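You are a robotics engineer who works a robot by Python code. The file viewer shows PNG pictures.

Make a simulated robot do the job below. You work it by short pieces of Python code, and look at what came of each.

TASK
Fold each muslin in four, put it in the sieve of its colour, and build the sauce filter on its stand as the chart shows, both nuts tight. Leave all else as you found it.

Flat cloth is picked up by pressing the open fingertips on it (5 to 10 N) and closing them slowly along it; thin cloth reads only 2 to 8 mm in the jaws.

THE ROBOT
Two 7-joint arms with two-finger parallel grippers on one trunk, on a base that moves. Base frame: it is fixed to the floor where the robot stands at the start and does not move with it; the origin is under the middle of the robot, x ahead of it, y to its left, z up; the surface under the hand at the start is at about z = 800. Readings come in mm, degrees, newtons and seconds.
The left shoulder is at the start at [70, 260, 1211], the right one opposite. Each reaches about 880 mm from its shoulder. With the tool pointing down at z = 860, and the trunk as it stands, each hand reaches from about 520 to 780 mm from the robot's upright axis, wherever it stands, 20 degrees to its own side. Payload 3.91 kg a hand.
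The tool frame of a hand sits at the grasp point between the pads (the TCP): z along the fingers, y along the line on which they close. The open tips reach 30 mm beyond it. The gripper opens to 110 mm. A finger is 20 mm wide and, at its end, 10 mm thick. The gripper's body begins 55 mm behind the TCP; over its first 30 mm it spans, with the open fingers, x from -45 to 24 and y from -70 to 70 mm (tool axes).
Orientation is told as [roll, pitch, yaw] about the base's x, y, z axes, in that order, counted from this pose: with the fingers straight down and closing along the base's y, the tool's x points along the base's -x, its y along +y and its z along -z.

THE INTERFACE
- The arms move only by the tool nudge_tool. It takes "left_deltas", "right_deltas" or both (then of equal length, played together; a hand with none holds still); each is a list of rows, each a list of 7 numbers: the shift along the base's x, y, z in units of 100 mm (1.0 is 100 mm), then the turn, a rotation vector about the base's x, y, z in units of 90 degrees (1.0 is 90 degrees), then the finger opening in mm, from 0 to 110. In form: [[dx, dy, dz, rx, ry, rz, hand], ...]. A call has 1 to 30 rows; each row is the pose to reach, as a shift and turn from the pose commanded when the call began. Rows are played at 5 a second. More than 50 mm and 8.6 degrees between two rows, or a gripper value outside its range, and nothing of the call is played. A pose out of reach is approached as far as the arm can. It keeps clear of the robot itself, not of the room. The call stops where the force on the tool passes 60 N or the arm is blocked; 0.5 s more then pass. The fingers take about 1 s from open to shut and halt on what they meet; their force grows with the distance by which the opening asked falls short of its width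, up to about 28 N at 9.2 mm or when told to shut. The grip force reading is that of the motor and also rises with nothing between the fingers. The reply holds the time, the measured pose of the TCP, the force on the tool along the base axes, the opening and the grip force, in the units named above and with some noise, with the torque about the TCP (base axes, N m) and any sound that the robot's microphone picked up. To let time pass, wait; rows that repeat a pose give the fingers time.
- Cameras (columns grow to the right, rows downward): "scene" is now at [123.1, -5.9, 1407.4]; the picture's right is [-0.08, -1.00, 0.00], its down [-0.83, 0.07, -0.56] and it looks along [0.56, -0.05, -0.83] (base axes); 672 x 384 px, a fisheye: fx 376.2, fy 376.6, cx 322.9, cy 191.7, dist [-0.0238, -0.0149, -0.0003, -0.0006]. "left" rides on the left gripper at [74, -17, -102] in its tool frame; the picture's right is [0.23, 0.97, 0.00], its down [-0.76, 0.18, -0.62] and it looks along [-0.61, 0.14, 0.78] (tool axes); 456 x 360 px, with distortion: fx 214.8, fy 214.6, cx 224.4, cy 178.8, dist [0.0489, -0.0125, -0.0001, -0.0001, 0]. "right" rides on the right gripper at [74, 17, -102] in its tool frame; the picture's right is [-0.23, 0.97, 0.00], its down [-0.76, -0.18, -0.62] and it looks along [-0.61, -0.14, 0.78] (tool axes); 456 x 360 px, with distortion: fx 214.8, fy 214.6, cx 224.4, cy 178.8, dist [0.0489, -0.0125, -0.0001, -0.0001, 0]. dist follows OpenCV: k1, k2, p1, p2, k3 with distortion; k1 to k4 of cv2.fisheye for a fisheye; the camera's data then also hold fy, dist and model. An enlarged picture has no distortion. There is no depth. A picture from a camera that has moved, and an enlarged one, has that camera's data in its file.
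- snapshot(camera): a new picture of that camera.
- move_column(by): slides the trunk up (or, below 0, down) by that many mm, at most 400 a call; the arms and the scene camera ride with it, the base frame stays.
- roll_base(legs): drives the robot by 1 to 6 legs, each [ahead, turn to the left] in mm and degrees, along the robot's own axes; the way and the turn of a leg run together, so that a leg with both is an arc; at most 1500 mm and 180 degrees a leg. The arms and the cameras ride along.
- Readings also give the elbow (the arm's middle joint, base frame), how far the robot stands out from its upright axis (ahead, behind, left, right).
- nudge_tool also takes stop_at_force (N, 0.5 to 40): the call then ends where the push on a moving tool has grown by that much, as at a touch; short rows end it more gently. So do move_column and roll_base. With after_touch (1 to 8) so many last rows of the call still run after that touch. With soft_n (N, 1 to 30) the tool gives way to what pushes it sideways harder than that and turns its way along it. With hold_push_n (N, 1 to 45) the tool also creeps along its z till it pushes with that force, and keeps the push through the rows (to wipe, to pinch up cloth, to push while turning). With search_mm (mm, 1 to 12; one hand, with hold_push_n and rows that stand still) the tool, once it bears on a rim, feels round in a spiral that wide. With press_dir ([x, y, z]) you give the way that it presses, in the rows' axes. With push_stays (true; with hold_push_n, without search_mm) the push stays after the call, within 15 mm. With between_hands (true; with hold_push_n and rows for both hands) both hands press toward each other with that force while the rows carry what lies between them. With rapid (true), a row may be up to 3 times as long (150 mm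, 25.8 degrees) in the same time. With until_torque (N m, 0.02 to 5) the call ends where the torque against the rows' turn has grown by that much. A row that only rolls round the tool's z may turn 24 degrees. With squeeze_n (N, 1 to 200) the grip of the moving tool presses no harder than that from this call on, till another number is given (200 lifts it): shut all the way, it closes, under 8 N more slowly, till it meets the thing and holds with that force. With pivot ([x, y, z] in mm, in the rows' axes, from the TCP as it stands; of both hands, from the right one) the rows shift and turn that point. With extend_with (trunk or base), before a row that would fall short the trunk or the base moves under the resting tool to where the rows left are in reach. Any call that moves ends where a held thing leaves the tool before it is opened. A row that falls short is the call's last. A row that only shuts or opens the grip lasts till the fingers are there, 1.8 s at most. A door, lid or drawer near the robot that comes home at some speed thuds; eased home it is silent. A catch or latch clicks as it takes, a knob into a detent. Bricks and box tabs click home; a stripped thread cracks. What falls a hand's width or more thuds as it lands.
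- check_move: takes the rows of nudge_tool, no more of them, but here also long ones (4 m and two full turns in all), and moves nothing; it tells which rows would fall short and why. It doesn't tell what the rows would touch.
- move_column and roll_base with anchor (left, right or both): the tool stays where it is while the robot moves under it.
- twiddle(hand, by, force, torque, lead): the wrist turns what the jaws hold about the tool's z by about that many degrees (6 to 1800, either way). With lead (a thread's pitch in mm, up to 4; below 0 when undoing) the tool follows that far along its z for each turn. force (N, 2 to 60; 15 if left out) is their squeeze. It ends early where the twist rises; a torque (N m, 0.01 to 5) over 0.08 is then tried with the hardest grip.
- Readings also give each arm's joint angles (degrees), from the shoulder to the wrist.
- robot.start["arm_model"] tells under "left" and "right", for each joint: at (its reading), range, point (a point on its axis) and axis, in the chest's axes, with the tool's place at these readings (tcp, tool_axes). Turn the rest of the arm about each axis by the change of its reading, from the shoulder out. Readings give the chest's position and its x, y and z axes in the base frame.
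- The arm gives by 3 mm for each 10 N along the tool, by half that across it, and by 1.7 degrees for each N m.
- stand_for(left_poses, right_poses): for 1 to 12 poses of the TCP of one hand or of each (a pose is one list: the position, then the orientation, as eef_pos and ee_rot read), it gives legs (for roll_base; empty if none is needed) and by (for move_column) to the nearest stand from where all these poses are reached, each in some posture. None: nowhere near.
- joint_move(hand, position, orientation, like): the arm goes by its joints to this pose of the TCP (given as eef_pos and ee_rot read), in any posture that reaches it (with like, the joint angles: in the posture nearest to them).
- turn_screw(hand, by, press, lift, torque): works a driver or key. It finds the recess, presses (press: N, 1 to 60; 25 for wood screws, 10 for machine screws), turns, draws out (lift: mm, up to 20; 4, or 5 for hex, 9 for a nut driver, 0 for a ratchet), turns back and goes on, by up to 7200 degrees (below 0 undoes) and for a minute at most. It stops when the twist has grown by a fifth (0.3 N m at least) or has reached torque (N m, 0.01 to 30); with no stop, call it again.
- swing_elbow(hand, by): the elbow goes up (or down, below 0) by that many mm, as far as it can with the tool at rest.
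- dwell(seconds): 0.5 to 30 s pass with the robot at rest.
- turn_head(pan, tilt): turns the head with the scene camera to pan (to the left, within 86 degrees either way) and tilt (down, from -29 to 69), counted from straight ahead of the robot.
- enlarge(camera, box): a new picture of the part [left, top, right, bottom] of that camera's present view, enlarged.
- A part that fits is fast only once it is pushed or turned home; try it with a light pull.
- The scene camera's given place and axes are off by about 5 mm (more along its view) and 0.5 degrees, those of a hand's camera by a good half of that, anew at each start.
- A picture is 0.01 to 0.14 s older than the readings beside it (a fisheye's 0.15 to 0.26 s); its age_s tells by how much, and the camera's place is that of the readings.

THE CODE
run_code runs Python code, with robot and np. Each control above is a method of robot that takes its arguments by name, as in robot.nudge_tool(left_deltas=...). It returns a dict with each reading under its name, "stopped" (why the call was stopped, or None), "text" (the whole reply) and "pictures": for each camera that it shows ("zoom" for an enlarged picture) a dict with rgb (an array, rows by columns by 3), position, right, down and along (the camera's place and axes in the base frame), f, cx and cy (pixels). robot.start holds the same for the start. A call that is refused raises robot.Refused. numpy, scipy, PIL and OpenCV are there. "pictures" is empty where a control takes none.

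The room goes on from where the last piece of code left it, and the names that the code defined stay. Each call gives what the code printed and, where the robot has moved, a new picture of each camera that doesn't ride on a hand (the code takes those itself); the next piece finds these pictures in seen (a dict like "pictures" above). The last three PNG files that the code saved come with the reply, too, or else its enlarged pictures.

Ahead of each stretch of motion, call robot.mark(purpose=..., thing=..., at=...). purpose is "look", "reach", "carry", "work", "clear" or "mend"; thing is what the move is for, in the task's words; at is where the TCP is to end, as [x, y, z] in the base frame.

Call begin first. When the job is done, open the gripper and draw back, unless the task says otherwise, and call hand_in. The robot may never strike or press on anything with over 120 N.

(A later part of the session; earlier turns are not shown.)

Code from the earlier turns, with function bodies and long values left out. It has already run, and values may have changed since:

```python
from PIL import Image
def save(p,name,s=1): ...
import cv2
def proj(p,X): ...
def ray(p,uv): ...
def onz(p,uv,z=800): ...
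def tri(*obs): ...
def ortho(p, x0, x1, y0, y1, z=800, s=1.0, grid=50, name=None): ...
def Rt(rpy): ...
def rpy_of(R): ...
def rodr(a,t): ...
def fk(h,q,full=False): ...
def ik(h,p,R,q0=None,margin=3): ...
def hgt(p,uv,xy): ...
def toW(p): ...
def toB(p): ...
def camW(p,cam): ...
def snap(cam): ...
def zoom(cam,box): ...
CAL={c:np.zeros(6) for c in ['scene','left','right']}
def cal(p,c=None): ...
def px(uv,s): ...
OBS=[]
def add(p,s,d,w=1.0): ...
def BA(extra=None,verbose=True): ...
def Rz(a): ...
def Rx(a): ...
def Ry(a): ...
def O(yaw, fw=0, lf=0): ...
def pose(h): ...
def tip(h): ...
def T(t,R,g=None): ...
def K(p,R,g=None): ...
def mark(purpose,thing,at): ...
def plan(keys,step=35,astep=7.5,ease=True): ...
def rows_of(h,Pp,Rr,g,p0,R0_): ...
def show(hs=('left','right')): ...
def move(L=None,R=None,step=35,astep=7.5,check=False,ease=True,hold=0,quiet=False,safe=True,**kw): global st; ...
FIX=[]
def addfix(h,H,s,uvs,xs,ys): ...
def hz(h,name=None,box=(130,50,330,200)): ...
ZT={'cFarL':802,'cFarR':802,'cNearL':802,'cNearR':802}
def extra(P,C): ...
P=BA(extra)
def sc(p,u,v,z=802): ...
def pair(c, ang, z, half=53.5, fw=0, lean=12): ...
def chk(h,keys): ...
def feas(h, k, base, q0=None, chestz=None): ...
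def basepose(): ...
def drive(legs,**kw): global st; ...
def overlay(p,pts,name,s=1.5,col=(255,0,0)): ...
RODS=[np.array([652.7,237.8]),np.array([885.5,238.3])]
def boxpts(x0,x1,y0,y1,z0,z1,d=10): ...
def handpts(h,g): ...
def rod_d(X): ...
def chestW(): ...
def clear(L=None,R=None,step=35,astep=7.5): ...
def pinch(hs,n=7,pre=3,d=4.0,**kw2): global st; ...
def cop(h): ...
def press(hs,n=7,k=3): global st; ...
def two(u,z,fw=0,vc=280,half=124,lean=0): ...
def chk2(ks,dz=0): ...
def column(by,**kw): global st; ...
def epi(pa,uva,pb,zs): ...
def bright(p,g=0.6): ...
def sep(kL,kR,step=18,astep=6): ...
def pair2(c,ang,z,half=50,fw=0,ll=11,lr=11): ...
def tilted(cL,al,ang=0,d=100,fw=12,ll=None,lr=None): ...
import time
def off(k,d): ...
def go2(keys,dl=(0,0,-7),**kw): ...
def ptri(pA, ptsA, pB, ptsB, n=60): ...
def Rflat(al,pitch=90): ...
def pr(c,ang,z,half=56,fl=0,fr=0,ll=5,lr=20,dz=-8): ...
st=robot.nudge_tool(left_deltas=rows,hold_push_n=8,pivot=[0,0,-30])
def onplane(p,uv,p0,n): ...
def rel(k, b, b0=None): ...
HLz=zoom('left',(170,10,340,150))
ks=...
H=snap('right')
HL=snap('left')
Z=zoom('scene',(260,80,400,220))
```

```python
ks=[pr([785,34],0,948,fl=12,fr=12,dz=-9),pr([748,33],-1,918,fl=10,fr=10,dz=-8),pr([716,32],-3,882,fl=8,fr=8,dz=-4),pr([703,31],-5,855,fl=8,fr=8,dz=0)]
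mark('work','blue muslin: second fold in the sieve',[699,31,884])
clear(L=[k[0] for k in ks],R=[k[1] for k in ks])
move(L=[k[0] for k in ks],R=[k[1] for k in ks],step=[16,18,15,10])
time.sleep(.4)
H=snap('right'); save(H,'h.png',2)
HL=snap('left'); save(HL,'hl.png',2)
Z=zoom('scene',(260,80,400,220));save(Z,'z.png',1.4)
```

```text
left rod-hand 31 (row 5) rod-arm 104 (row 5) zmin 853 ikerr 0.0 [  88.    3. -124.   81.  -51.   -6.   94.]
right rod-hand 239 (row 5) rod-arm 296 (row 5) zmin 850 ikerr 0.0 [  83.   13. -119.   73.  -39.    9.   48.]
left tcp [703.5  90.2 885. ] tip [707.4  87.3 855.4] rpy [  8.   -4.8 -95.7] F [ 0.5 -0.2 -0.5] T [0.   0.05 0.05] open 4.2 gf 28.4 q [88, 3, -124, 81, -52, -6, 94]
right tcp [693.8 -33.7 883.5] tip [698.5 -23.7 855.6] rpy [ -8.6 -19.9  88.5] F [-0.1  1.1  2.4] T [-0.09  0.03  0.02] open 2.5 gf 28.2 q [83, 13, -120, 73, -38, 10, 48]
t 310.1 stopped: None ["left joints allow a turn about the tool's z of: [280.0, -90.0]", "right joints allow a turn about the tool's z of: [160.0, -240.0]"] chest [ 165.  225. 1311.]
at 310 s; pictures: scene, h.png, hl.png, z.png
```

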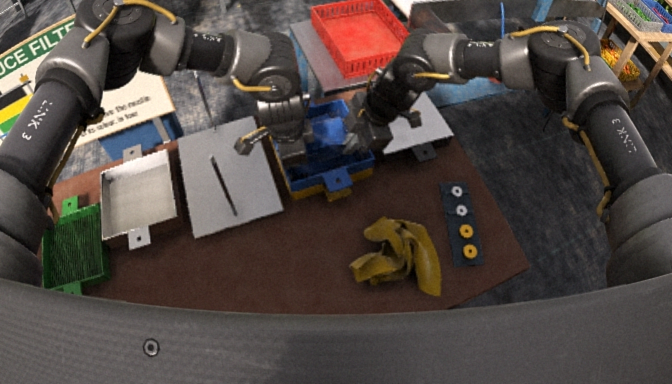

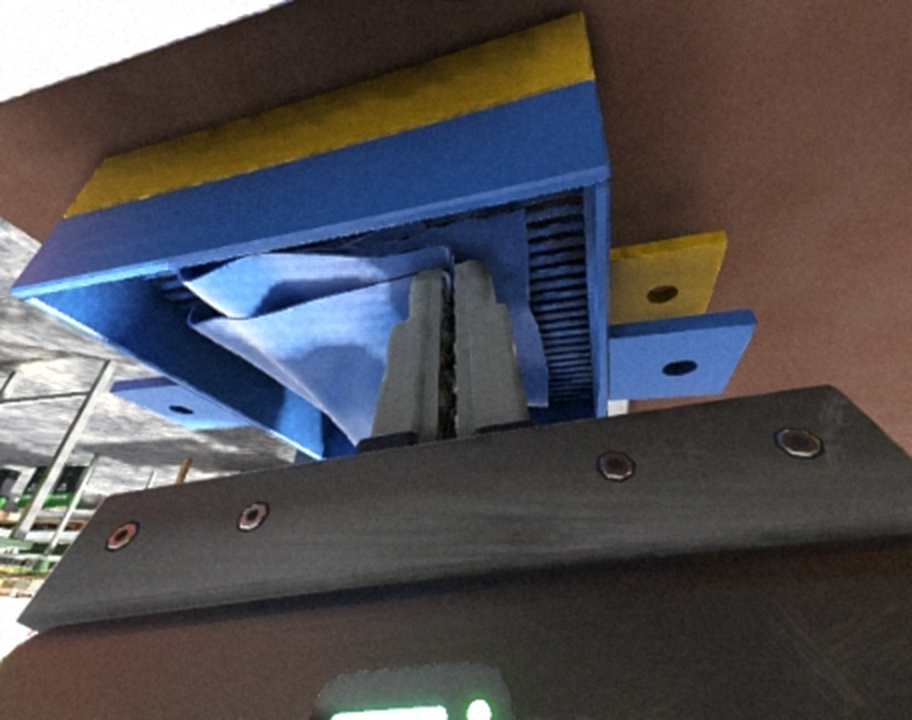

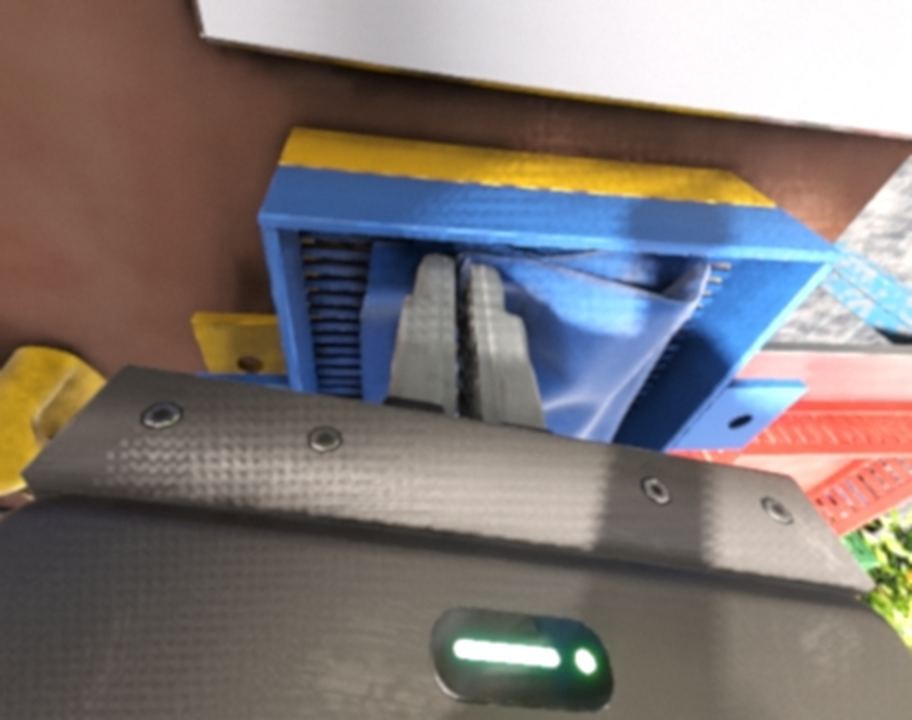

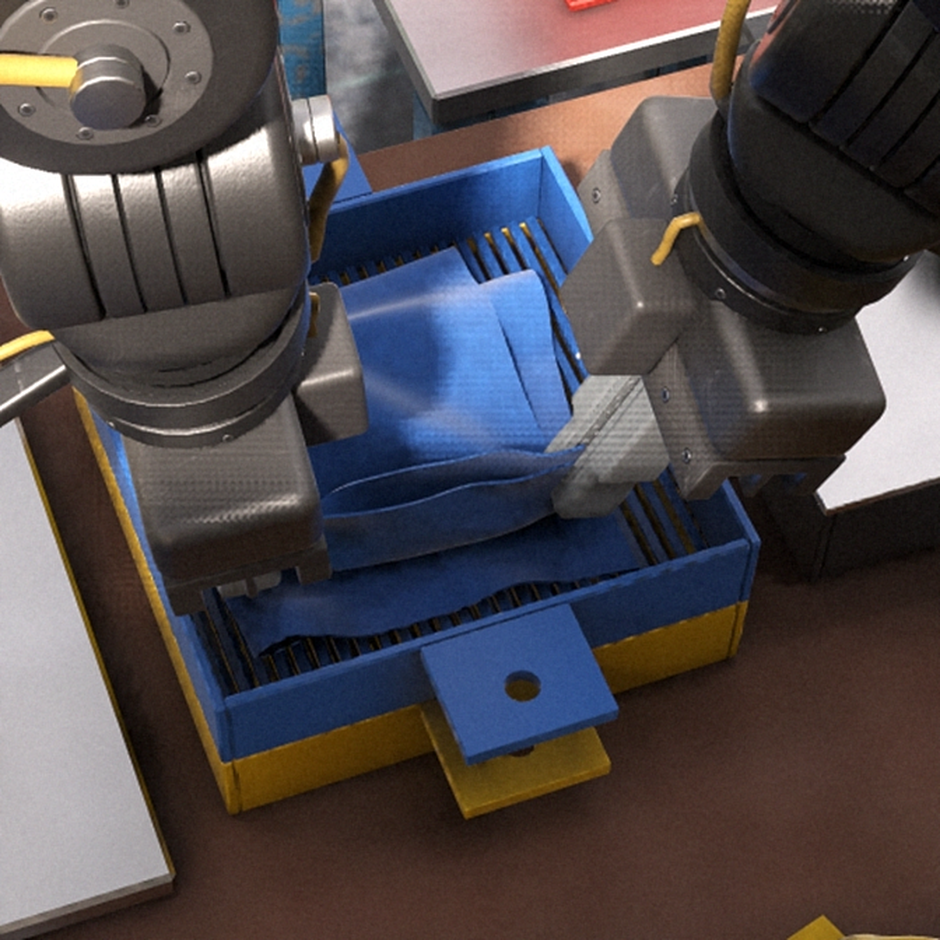

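```python
RL=pose('left')[1];RR=pose('right')[1]
kL=[T([704,87,854],RL,14),T([686,88,854],RL,16),T([682,88,885],RL,18),T([700,100,935],O(-100,4,-2),20)]
kR=[T([696,-23,856],RR,14),T([681,-22,857],RR,16),T([677,-24,888],RR,18),T([660,-50,945],O(90,4,20),20)]
mark('clear','blue muslin: let go',[690,30,965])
clear(L=kL,R=kR)
move(L=kL,R=kR,step=[3,6,16,25])
H=snap('right'); save(H,'h.png',2)
HL=snap('left'); save(HL,'hl.png',2)
Z=zoom('scene',(260,80,400,220));save(Z,'z.png',1.4)
```

```text
left rod-hand 30 (row 3) rod-arm 103 (row 0) zmin 851 ikerr 0.0 [  97.    4. -121.   88.  -59.    4.   94.]
right rod-hand 237 (row 0) rod-arm 295 (row 0) zmin 850 ikerr 0.0 [  94.   20. -118.   86.  -46.   16.   50.]
left tcp [698.6 100.6 964.6] tip [700.5  99.5 934.7] rpy [   4.1   -1.4 -100.1] F [ 0.6 -0.1 -0.4] T [0.01 0.08 0.  ] open 17.8 gf 0.1 q [97, 4, -121, 87, -59, 4, 94]
right tcp [658.2 -60.8 972.4] tip [660.2 -50.5 944.3] rpy [ -4.2 -20.   91.1] F [0.1 0.7 0.3] T [-0.09  0.02  0.  ] open 20.6 gf 0.3 q [94, 20, -118, 86, -46, 16, 50]
t 312.5 stopped: None ["left joints allow a turn about the tool's z of: [280.0, -90.0]", "right joints allow a turn about the tool's z of: [130.0, -230.0]"] chest [ 166.  225. 1313.]
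at 313 s; pictures: scene, h.png, hl.png, z.png
```

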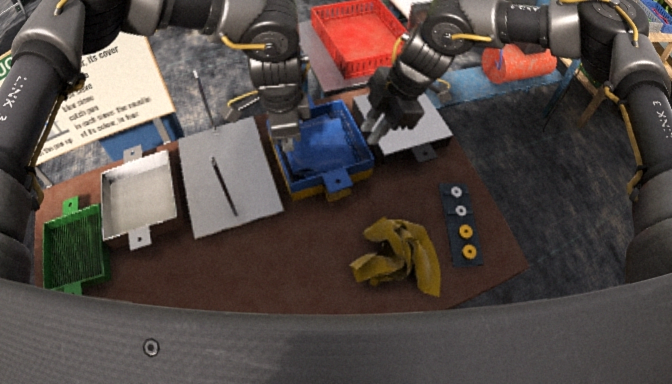

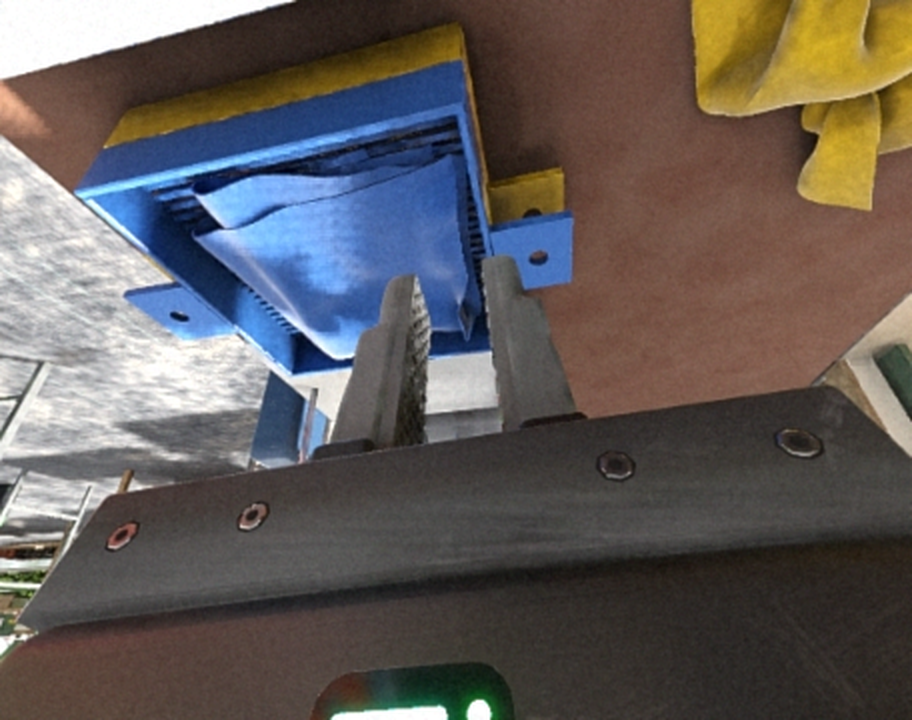

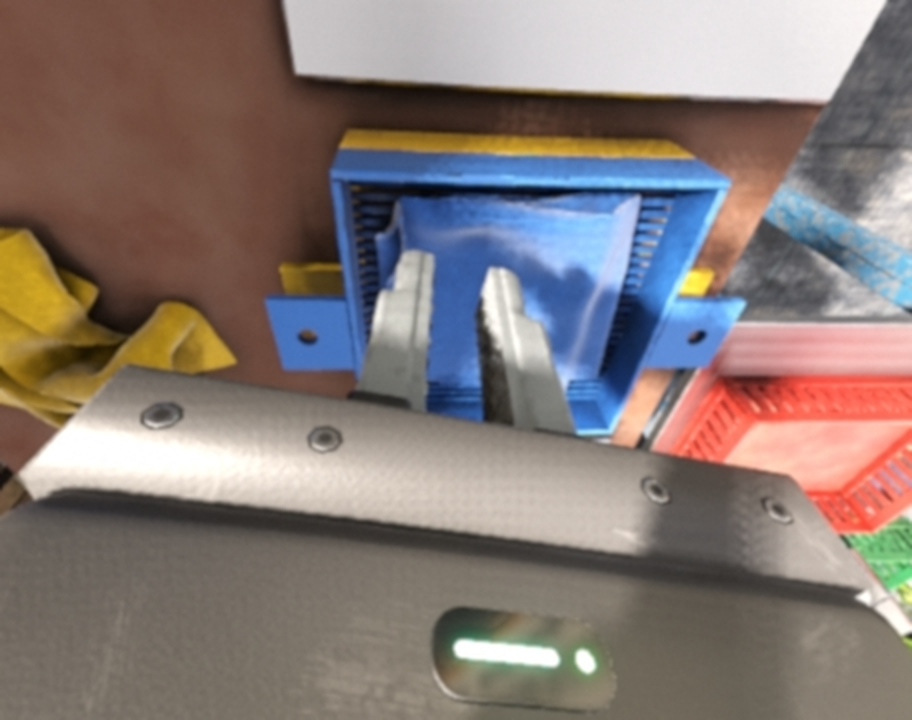

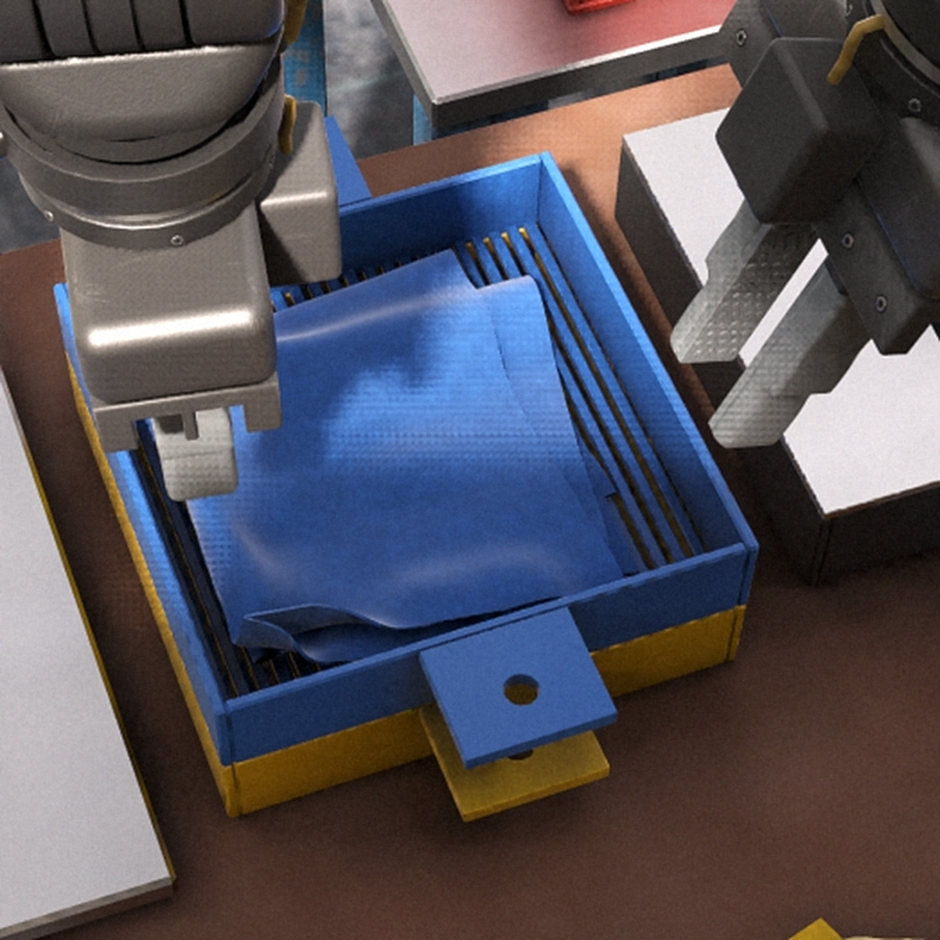

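```python
print({k:v.round(1).tolist() for k,v in P.items()})
print(CAL, RODS)
Zp=zoom('scene',(85,135,195,255));save(Zp,'zp.png',1.4)
Zr=zoom('scene',(180,60,240,120));save(Zr,'zr.png',1)
Zf=zoom('scene',(195,145,265,225));save(Zf,'zf.png',1.4)
```

```text
{'bF': [626.9, 22.3, 869.6], 'bFL': [652.6, 113.9, 866.4], 'bFR': [652.1, -68.6, 868.8], 'bR': [857.1, 25.4, 871.3], 'bRL': [835.4, 116.0, 867.4], 'bRR': [835.3, -65.8, 868.2], 'cFarL': [609.5, 442.0, 801.8], 'cFarR': [616.4, 159.9, 801.8], 'cNearL': [324.2, 439.2, 802.3], 'cNearR': [331.5, 158.4, 802.0], 'gF': [573.6, 644.6, 835.2], 'gFL': [600.8, 738.4, 830.7], 'gFR': [594.9, 550.6, 840.1], 'gR': [802.5, 641.4, 839.6], 'gRR': [784.9, 554.3, 829.3], 'hF': [648.3, -197.5, 838.6], 'hR': [883.3, -199.3, 837.2], 'knob': [762.7, -195.7, 867.3], 'n1': [450.5, -201.2, 820.0], 'pF': [645.5, 448.1, 851.0], 'pFL': [668.7, 538.4, 852.4], 'pFR': [672.0, 355.8, 846.6], 'pR': [878.9, 449.0, 851.1], 'pRL': [848.7, 538.1, 855.2], 'pRR': [851.1, 356.4, 852.8], 'rFb': [653.1, 237.9, 812.8], 'rFt': [652.3, 237.7, 1025.4], 'rRb': [886.6, 238.8, 812.4], 'rRt': [884.8, 238.0, 1026.2], 'sFL': [629.6, 336.7, 813.1], 'sFR': [629.7, 139.4, 813.2], 'sRL': [905.9, 337.0, 814.1], 'sRR': [903.6, 139.2, 816.2], 'vFL': [674.8, -106.8, 839.1], 'w1': [544.7, -232.0, 815.0], 'w2': [499.0, -218.1, 815.2]}
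{'scene': array([ 3.52015078,  8.46597128, -6.99841002, -0.2194196 ,  0.05342155,
        0.1483071 ]), 'left': array([-1.01371285,  1.8540019 , -2.23341852,  0.45034293,  0.20513623,
        0.33199848]), 'right': array([-1.60900518, -0.93934902,  4.36939922,  0.11795713,  0.01043274,
        0.14665908])} [array([652.7, 237.8]), array([885.5, 238.3])]
at 313 s; pictures: zp.png, zr.png, zf.png
```

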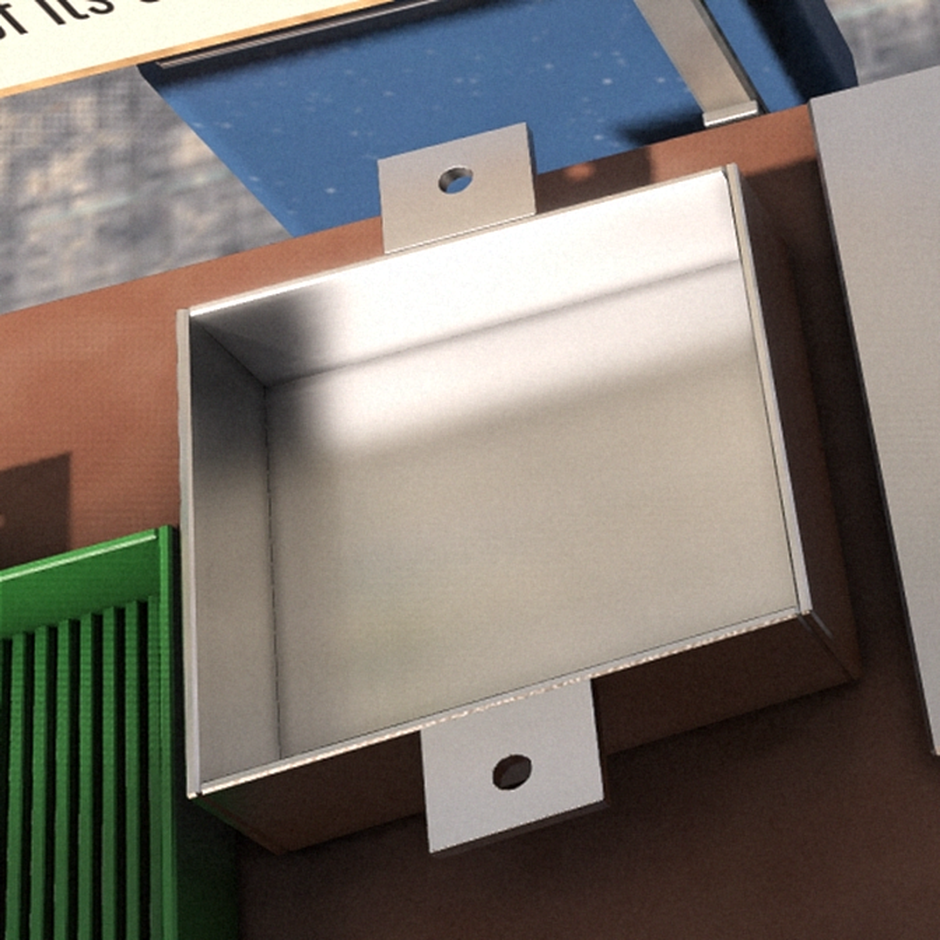

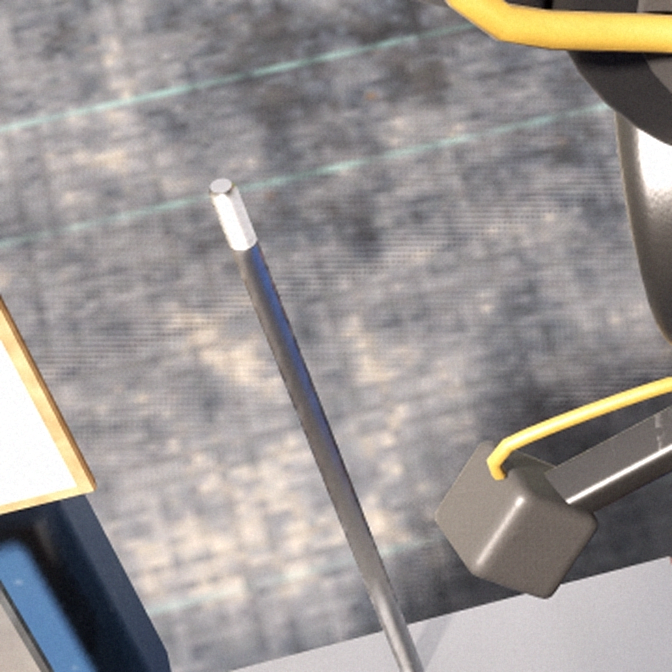

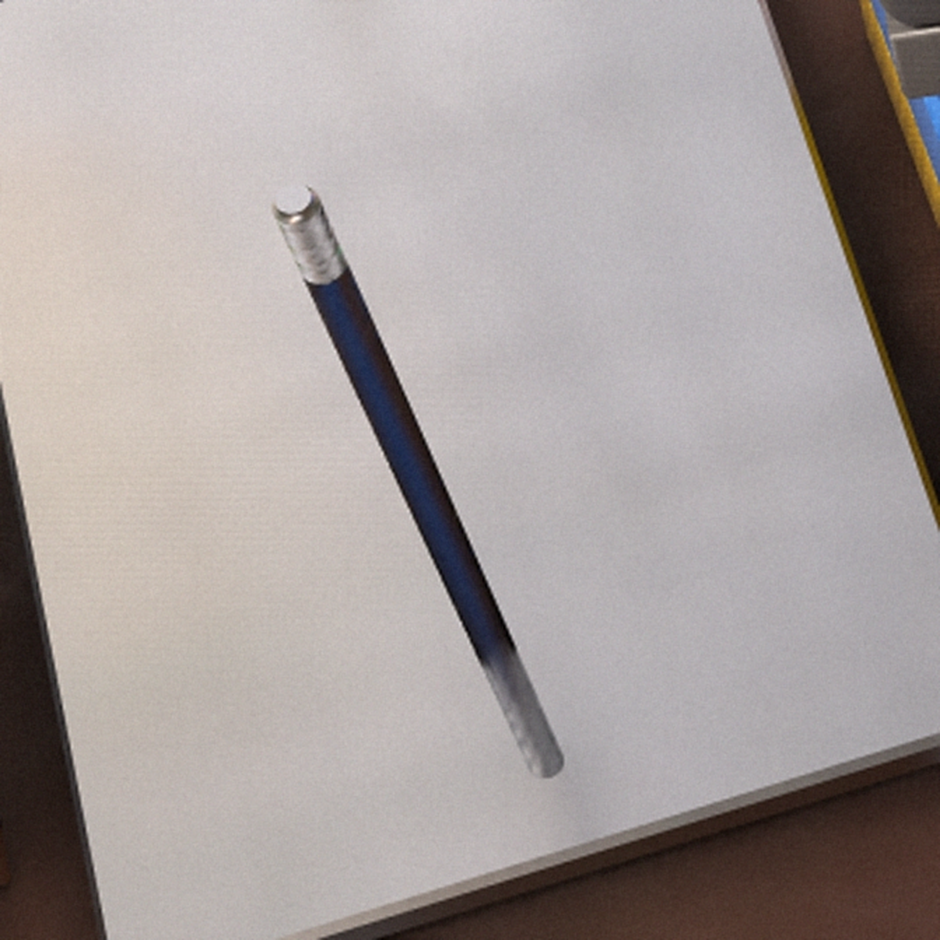

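```python
add(Zp,1.4,{'pF':(512,772),'pR':(456,179),'pFL':(189,797),'pFR':(810,611),'pRL':(177,310),'pRR':(735,165)},0.5)
add(Zr,1,{'rRt':(221,186)},0.3);add(Zf,1.4,{'rFt':(293,198),'rFb':(547,764)},0.3)
add(Z,1.4,{'bF':(521,689),'bFL':(217,703),'bFR':(757,543),'bRR':(547,152)},0.5)
add(H,2,{'bF':(538,257),'bR':(179,316),'bRR':(76,193),'bFR':(467,101)})
add(HL,2,{'bF':(308,336),'bR':(697,337),'bFL':(331,170),'bRL':(730,181)})
P=BA()
for n,p,uv in [('pF',Zp,px((512,772),1.4)),('pR',Zp,px((456,179),1.4)),('rRt',Zr,(221,186)),('rFt',Zf,px((293,198),1.4)),('bF',Z,px((521,689),1.4))]:
    print(n,onz(cal(p),uv,P[n][2]).round(1),P[n].round(1))
Hz=zoom('right',(200,130,260,185)); save(bright(Hz),'h.png',1.6)
HLz=zoom('left',(165,80,235,140)); save(HLz,'hl.png',1.6)
```

```text
{'scene': array([ 1.81,  5.38, -6.84, -0.09, -0.1 ,  0.06]), 'left': array([ 0.79,  4.91, -1.88,  0.21,  0.54,  0.29]), 'right': array([-1.76,  2.68,  3.55, -0.25,  0.01,  0.09])} rms 0.81
bF [627.1  22.3 870.9] | bFL [651.2 113.6 871.3] | bFR [651.6 -68.8 870.9] | bR [857.2  24.  871.8] | bRL [829.4 115.1 873.7] | bRR [834.2 -66.4 870.2] | cFarL [611.  441.5 801.9] | cFarR [616.1 159.5 803.8] | cNearL [325.5 438.5 806.4] | cNearR [331.9 159.  806.3] | gF [575.2 643.7 836.2] | gFL [602.6 737.  831.6] | gFR [596.3 549.8 841.1] | gR [803.3 639.4 840.5] | gRR [786.1 552.9 829.6] | hF [ 646.6 -196.5  841.8] | hR [ 874.9 -195.5  845.4] | knob [ 760.  -194.5  871.1] | n1 [ 449.8 -200.9  822.1] | n2 [ 406.  -185.7  823.7] | pF [646.4 447.5 852.5] | pFL [670.1 537.5 853.4] | pFR [671.6 355.9 850. ] | pR [877.6 446.9 853.4] | pRL [853.2 537.9 852.7] | pRR [851.1 355.3 854. ] | rFb [652.6 237.8 815.4] | rFt [ 653.1  237.6 1026.4] | rRb [882.8 237.  816.7] | rRt [ 883.   237.  1028.3] | sFL [629.9 335.9 814.7] | sFR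 [629.2 139.  815.6] | sRL [907.6 335.5 813.5] | sRR [901.6 138.2 818.8] | vFL [ 674.  -106.7  841.5] | w1 [ 544.2 -232.2  816.4] | w2 [ 498.7 -218.4  816.5] | pF [647.  447.7 852.5] [646.4 447.5 852.5]
pR [877.8 446.6 853.4] [877.6 446.9 853.4]
rRt [ 882.9  236.9 1028.3] [ 883.   237.  1028.3]
rFt [ 653.7  237.8 1026.4] [ 653.1  237.6 1026.4]
bF [627.3  22.7 870.9] [627.1  22.3 870.9]
at 313 s; pictures: h.png, hl.png
```

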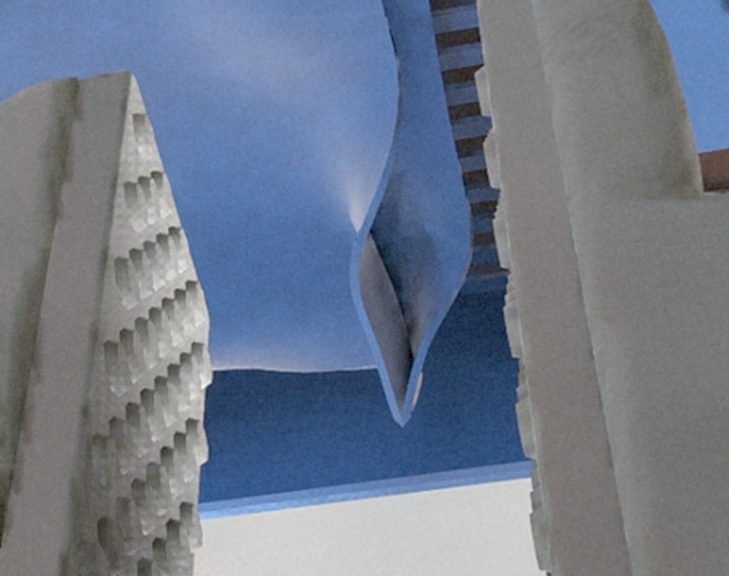

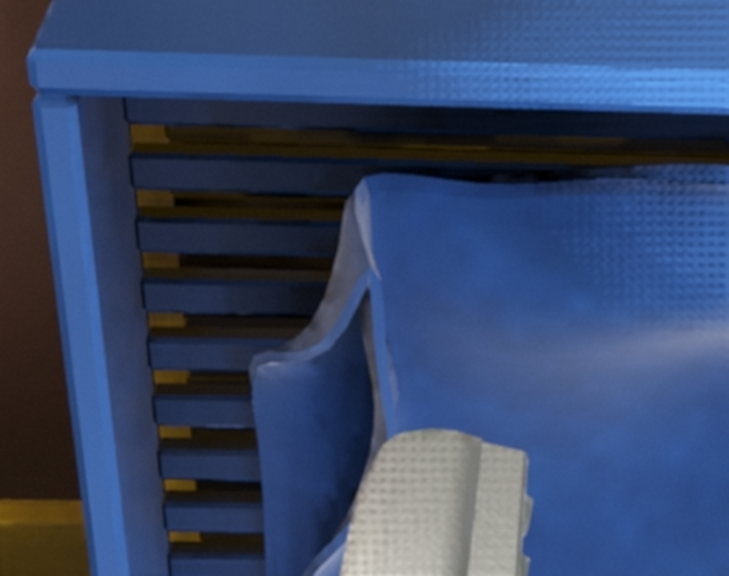

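```python
import types
fs=[n for n,f in globals().items() if isinstance(f,types.FunctionType)]
print(fs)
from collections import Counter
print(Counter((o[0]['cam'],tuple(np.round(o[0]['position']))) for o in OBS))
```

```text
['save', 'proj', 'ray', 'onz', 'tri', 'ortho', 'least_squares', 'Rt', 'rpy_of', 'rodr', 'fk', 'ik', 'hgt', 'chk', 'toW', 'toB', 'camW', 'snap', 'zoom', 'cal', 'px', 'add', 'BA', 'Rz', 'Rx', 'Ry', 'O', 'pose', 'tip', 'T', 'K', 'mark', 'plan', 'rows_of', 'show', 'move', 'addfix', 'pinch', 'hz', 'extra', 'sc', 'pair', 'feas', 'basepose', 'drive', 'overlay', 'boxpts', 'handpts', 'rod_d', 'chestW', 'clear', 'cop', 'press', 'two', 'chk2', 'column', 'epi', 'bright', 'sep', 'pair2', 'tilted', 'rel', 'off', 'go2', 'ptri', 'Rflat', 'pr', 'onplane']
Counter({('scene', (np.float64(165.0), np.float64(245.0), np.float64(1503.0))): 41, ('left', (np.float64(517.0), np.float64(412.0), np.float64(1272.0))): 19, ('right', (np.float64(461.0), np.float64(2.0), np.float64(1240.0))): 16, ('scene', (np.float64(280.0), np.float64(183.0), np.float64(1503.0))): 13, ('scene', (np.float64(278.0), np.float64(185.0), np.float64(1504.0))): 13, ('scene', (np.float64(133.0), np.float64(55.0), np.float64(1446.0))): 9, ('scene', (np.float64(42.0), np.float64(98.0), np.float64(1418.0))): 6, ('left', (np.float64(389.0), np.float64(313.0), np.float64(1172.0))): 5, ('right', (np.float64(471.0), np.float64(-93.0), np.float64(1140.0))): 5, ('right', (np.float64(636.0), np.float64(-165.0), np.float64(1042.0))): 4, ('left', (np.float64(687.0), np.float64(180.0), np.float64(1064.0))): 4, ('left', (np.float64(335.0), np.float64(493.0), np.float64(968.0))): 1, ('right', (np.float64(341.0), np.float64(104.0), np.float64(967.0))): 1})
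at 313 s; pictures: none, as the robot has not moved
```

```python
print(ZT,len(FIX))
P=BA(extra)
print()
for n,p,uv in [('pF',Zp,px((512,772),1.4)),('pR',Zp,px((456,179),1.4)),('rRt',Zr,(221,186)),('rFt',Zf,px((293,198),1.4)),('bF',Z,px((521,689),1.4))]:
    print(n,onz(cal(p),uv,P[n][2]).round(1),P[n].round(1))
print('curl',tri((cal(Hz),px((402,426),1.6)),(cal(HLz),px((370,275),1.6)),(cal(Z),px((245,617),1.4))))
```

```text
{'cFarL': 802, 'cFarR': 802, 'cNearL': 802, 'cNearR': 802} 6
{'scene': array([ 2.58,  7.58, -5.28, -0.12, -0.01,  0.09]), 'left': array([-0.37,  1.98, -1.07,  0.3 ,  0.3 ,  0.32]), 'right': array([-1.88,  0.09,  5.19, -0.17, -0.07,  0.1 ])} rms 0.85
bF [626.9  22.8 868. ] | bFL [650.9 114.3 868.3] | bFR [651.5 -68.4 867.8] | bR [857.5  24.7 868.7] | bRL [830.4 116.1 869.8] | bRR [834.4 -65.7 867.2] | cFarL [608.9 441.5 801.8] | cFarR [615.5 160.1 801.7] | cNearL [324.7 439.2 802.3] | cNearR [331.6 158.9 801.9] | gF [573.4 643.7 835.1] | gFL [600.4 736.8 830.9] | gFR [594.7 549.9 839.9] | gR [801.2 639.8 839.6] | gRR [784.2 553.4 828.6] | hF [ 646.8 -196.3  838.5] | hR [ 876.4 -195.7  841.2] | knob [ 761.  -194.7  867.1] | n1 [ 449.6 -200.6  819.2] | n2 [ 405.7 -185.3  821. ] | pF [644.8 447.9 851.2] | pFL [668.3 537.7 852.5] | pFR [670.2 356.4 848.5] | pR [876.7 448.  851.4] | pRL [851.3 538.5 851.7] | pRR [849.8 356.2 852.4] | rFb [651.9 238.4 813.1] | rFt [ 651.9  238.  1024.6] | rRb [882.1 238.  814.6] | rRt [ 882.   237.8 1026.3] | sFL [628.8 336.4 813. ] | sFR [628.7 139.6 813.1] | sRL [906.8 336.6 811.4] | sRR [901.  139.2 816.7] | vFL [ 673.8 -106.2  838.7] | w1 [ 544.  -231.7  813.7] | w2 [ 498.4 -217.8  813.9] | 
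pF [645.4 448.1 851.2] [644.8 447.9 851.2]
pR [877.  447.8 851.4] [876.7 448.  851.4]
rRt [ 882.   237.9 1026.3] [ 882.   237.8 1026.3]
rFt [ 652.5  238.4 1024.6] [ 651.9  238.  1024.6]
bF [627.1  23.2 868. ] [626.9  22.8 868. ]
curl (array([680.4,  95.3, 869.4]), [0.1, 0.5, 0.5])
at 313 s; pictures: none, as the robot has not moved
```

```python
RODS[0]=np.array([652.1,238.1]);RODS[1]=np.array([882.2,237.9])
RA=O(-180)
kL=[T([745,170,975],O(-125),22),T([762,290,975],O(-165),24),T([761,358,925],RA,24),T([761,358,875],RA,24)]
kR=[T([625,-70,975],O(90,0,25),20),T([600,-80,990],O(85,0,35),20),T([590,-80,1000],O(85,0,42),20),T([590,-80,1000],O(85,0,42),20)]
full=kL+[T([761,358,829],RA),T([761,358,1016],RA),T([767,148,1018],RA),T([767,148,841],RA),T([767,148,900],RA),T([742,114,900],RA),T([742,114,848],RA),T([742,114,1018],RA),T([767,327,1018],RA),T([767,327,876],RA)]
clear(L=kL);clear(L=full);print(chk('left',full))
```

```text
left rod-hand 41 (row 0) rod-arm 143 (row 13) zmin 875 ikerr 0.0 [ 100.   31. -145.   96.  -40.    4.   -7.]
left rod-hand 41 (row 0) rod-arm 98 (row 32) zmin 832 ikerr 0.0 [  99.   27. -143.   93.  -41.    6.   -5.]
every row is in reach
at 313 s; pictures: scene
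```

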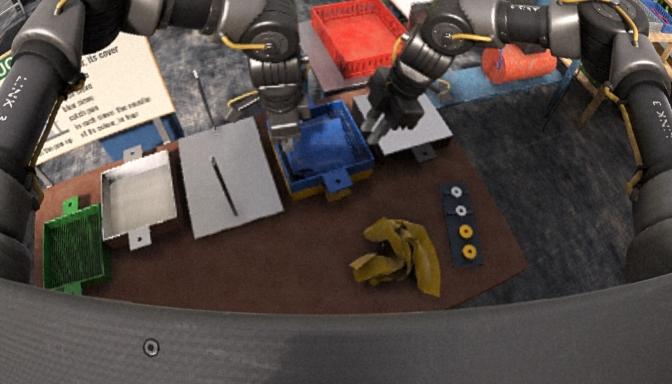

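```python
kR=[T([635,-55,985],O(88,0,30),22),T([605,-52,1025],Rz(-14)@O(90,0,48),26),T([590,-50,1045],Rz(-22)@O(90,0,62),30),T([590,-50,1045],Rz(-22)@O(90,0,62),30)]
mark('reach','catch pan',[761,358,859])
move(L=kL,R=kR)
HL=snap('left'); save(HL,'hl.png',2)
H=snap('right'); save(H,'h.png',2)
```

```text
left tcp [760.7 359.1 904.8] tip [760.6 358.9 874.8] rpy [  0.3  -0.2 179.9] F [ 0.5  0.2 -0.4] T [-0.02  0.08  0.01] open 23.9 gf 0.0 q [91, 38, -124, 94, -56, -1, -15]
right tcp [ 579.5  -74.5 1059.5] tip [ 589.5  -50.  1045.3] rpy [ -0.3 -61.7  68.2] F [0.7 1.6 0.8] T [-0.2   0.1   0.01] open 29.6 gf 0.1 q [80, 52, -102, 110, -20, 20, 63]
t 315.8 stopped: None ["left joints allow a turn about the tool's z of: [160.0, -190.0]", "right joints allow a turn about the tool's z of: [110.0, -240.0]"] chest [ 165.  225. 1313.]
at 316 s; pictures: scene, hl.png, h.png
```

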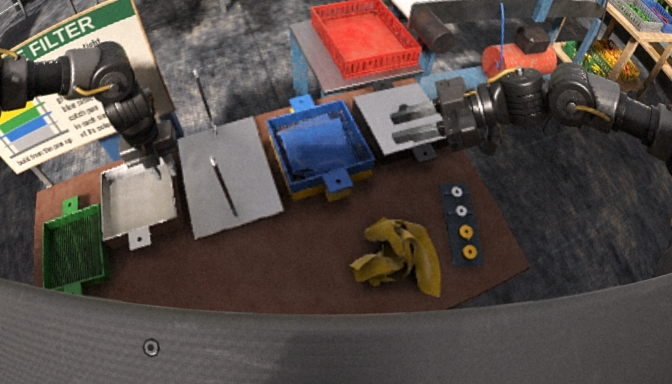

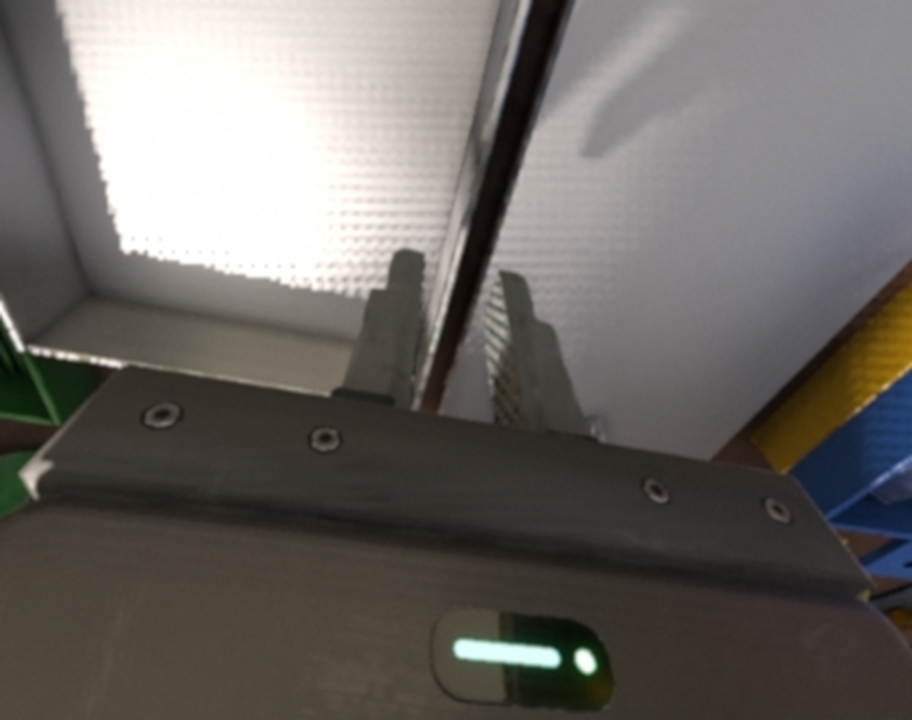

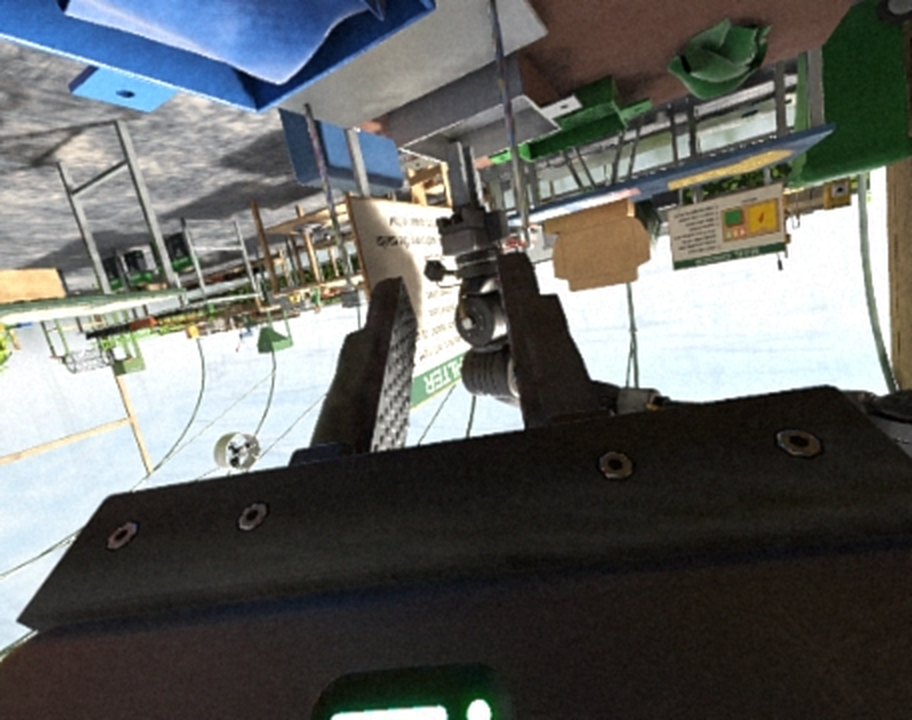

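```python
HLz=zoom('left',(190,0,310,210)); save(HLz,'hl.png',2)
im=np.array(Image.fromarray(HLz['rgb']).resize((912,720),Image.LANCZOS))
for v in (356.3,360):
    q=(proj(cal(HLz),[[u,v,851] for u in np.linspace(680,840,17)])+.5)*2-.5
    for a in q: cv2.circle(im,tuple(int(round(x)) for x in a),2,(255,0,0),-1)
save(im,'hl.png')
```

```text
at 316 s; pictures: hl.png
```

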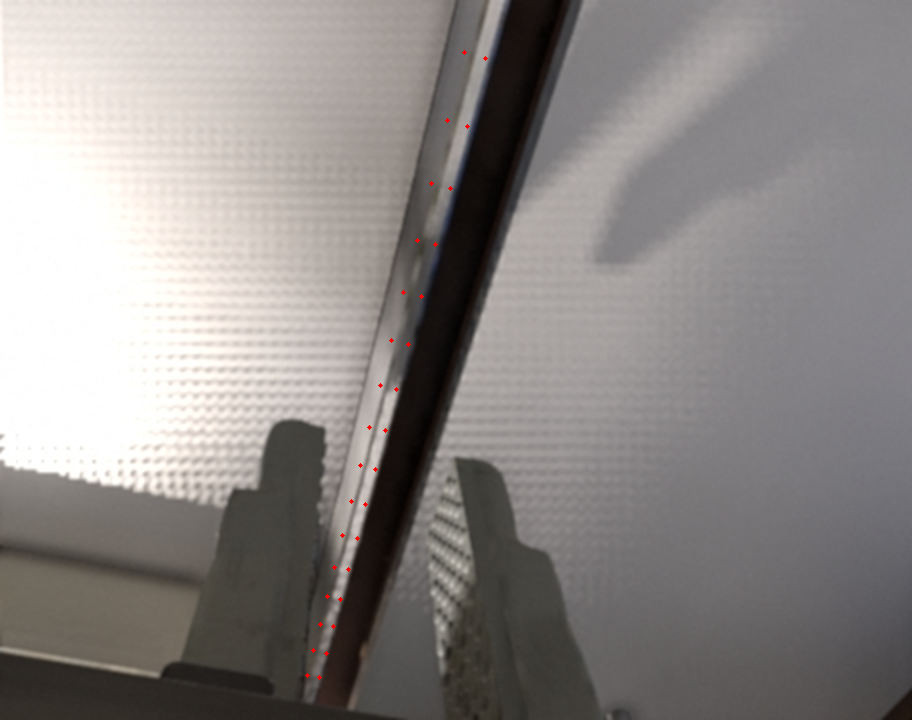

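```python
move(L=[T([761,357.3,826],RA,22)],R=[K(*pose('right'),12)],step=18,quiet=True)
move(L=[K(*pose('left'),0)],ease=False,hold=1)
G0=pose('left');F0=toW(st['left_wrist_force']);M0=toW(st['left_torque'])
mark('carry','catch pan to the stand',[767,148,1048])
move(L=[T(tip('left')+[0,0,45],RA)],step=15,hold=2)
print(toW(st['left_wrist_force'])-F0,toW(st['left_torque'])-M0)
Zp=zoom('scene',(75,120,195,250));save(Zp,'zp.png',1.4)
H=zoom('right',(150,20,310,146)); save(H,'h.png',2)
```

```text
left tcp [761.  357.3 856.3] tip [761.  357.4 826.3] rpy [-1.0e-01  0.0e+00 -1.8e+02] F [ 0.6  0.8 -0.3] T [-0.03  0.06  0.  ] open 3.8 gf 28.2 q [85, 36, -125, 88, -52, -3, -17]
t 318.1 stopped: None ["left joints allow a turn about the tool's z of: [160.0, -200.0]"] chest [ 166.  225. 1313.]
left tcp [761.7 356.2 900.9] tip [761.8 356.3 870.9] rpy [-1.0e-01  1.0e-01 -1.8e+02] F [ 0.5 -0.  -5.6] T [-0.49  0.06  0.01] open 3.8 gf 27.6 q [90, 38, -123, 94, -57, -2, -15]
t 320.0 stopped: None ["left joints allow a turn about the tool's z of: [160.0, -190.0]"] chest [ 166.  225. 1313.]
[-0.02021959 -0.85416109 -5.3       ] [-4.55411836e-01  2.43797438e-04  1.00000000e-02]
at 320 s; pictures: scene, zp.png, h.png
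```

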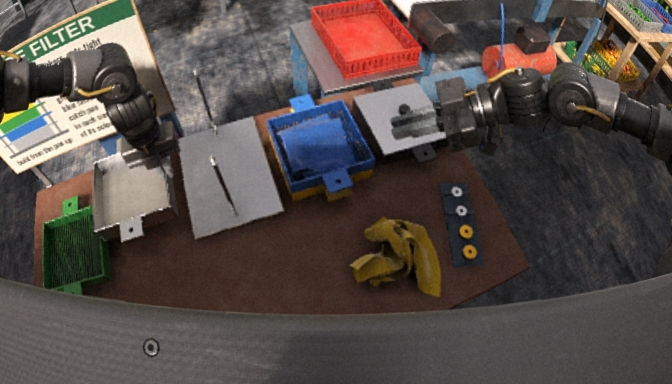

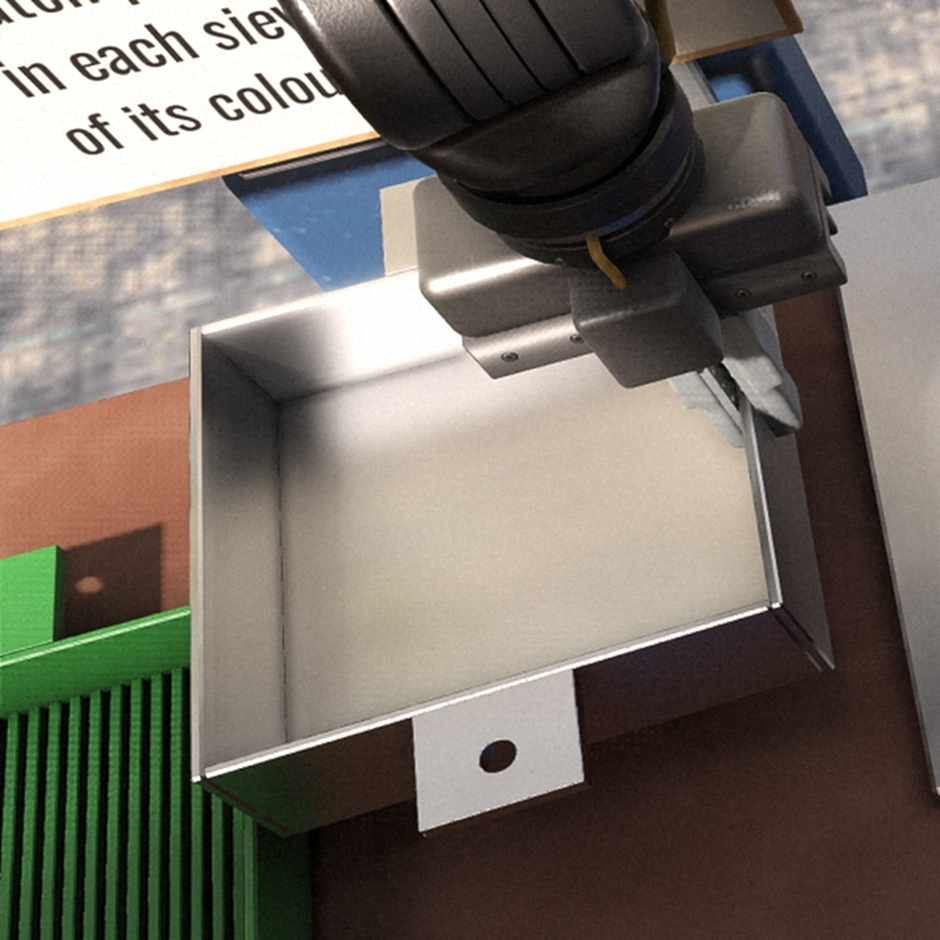

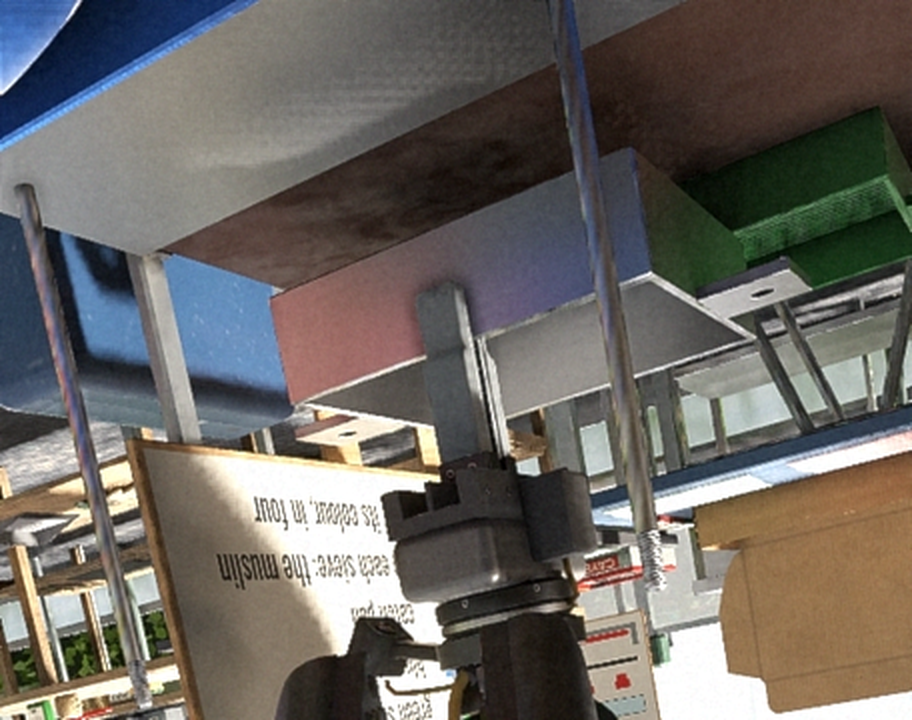

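```python
for n,a,b in [('pF',(497,756),(763,293)),('pFL',(191,779),(755,340)),('pFR',(781,604),(651,274))]:
    print(n,tri((cal(Zp),px(a,1.4)),(cal(H),px(b,2))),(P[n]+[0.8,-1,44.6]).round(1))
print(tri((cal(Zr),(221,186)),(cal(H),px((141,707),2))),tri((cal(Zf),px((293,198),1.4)),(cal(H),px((657,590),2))))
```

```text
pF (array([644.7, 447. , 894.8]), [0.1, 0.1]) [645.6 446.9 895.8]
pFL (array([669.7, 537.9, 894.7]), [0.4, 0.4]) [669.1 536.7 897.1]
pFR (array([669.4, 355.5, 895.2]), [0.1, 0.1]) [671.  355.4 893.1]
(array([ 885. ,  237.8, 1024.6]), [0.6, 0.6]) (array([ 652.1,  238.4, 1025. ]), [0.1, 0.1])
at 320 s; pictures: none, as the robot has not moved
```

```python
kL=[T([765,345,945],RA),T([769,270,1008],RA),T([769.2,190,1016],RA),T([769.2,147.6,1013],RA)]
clear(L=kL)
move(L=kL,step=[28,28,26,18],hold=1)
Za=zoom('scene',(180,55,260,175));save(Za,'za.png',1.4)
H=zoom('right',(150,70,290,180)); save(H,'h.png',2)
```

```text
left rod-hand 88 (row 3) rod-arm 156 (row 0) zmin 889 ikerr 0.0 [ 102.   11. -115.   78.  -70.   16.   -3.]
left tcp [ 768.9  147.  1043.6] tip [ 769.   147.1 1013.6] rpy [-1.0e-01  1.0e-01 -1.8e+02] F [ 0.6 -0.1 -5.5] T [-0.47  0.07 -0.01] open 3.8 gf 28.0 q [101, 11, -113, 77, -72, 15, -4]
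t 323.6 stopped: None ["left joints allow a turn about the tool's z of: [180.0, -180.0]"] chest [ 166.  224. 1313.]
at 324 s; pictures: scene, za.png, h.png
```

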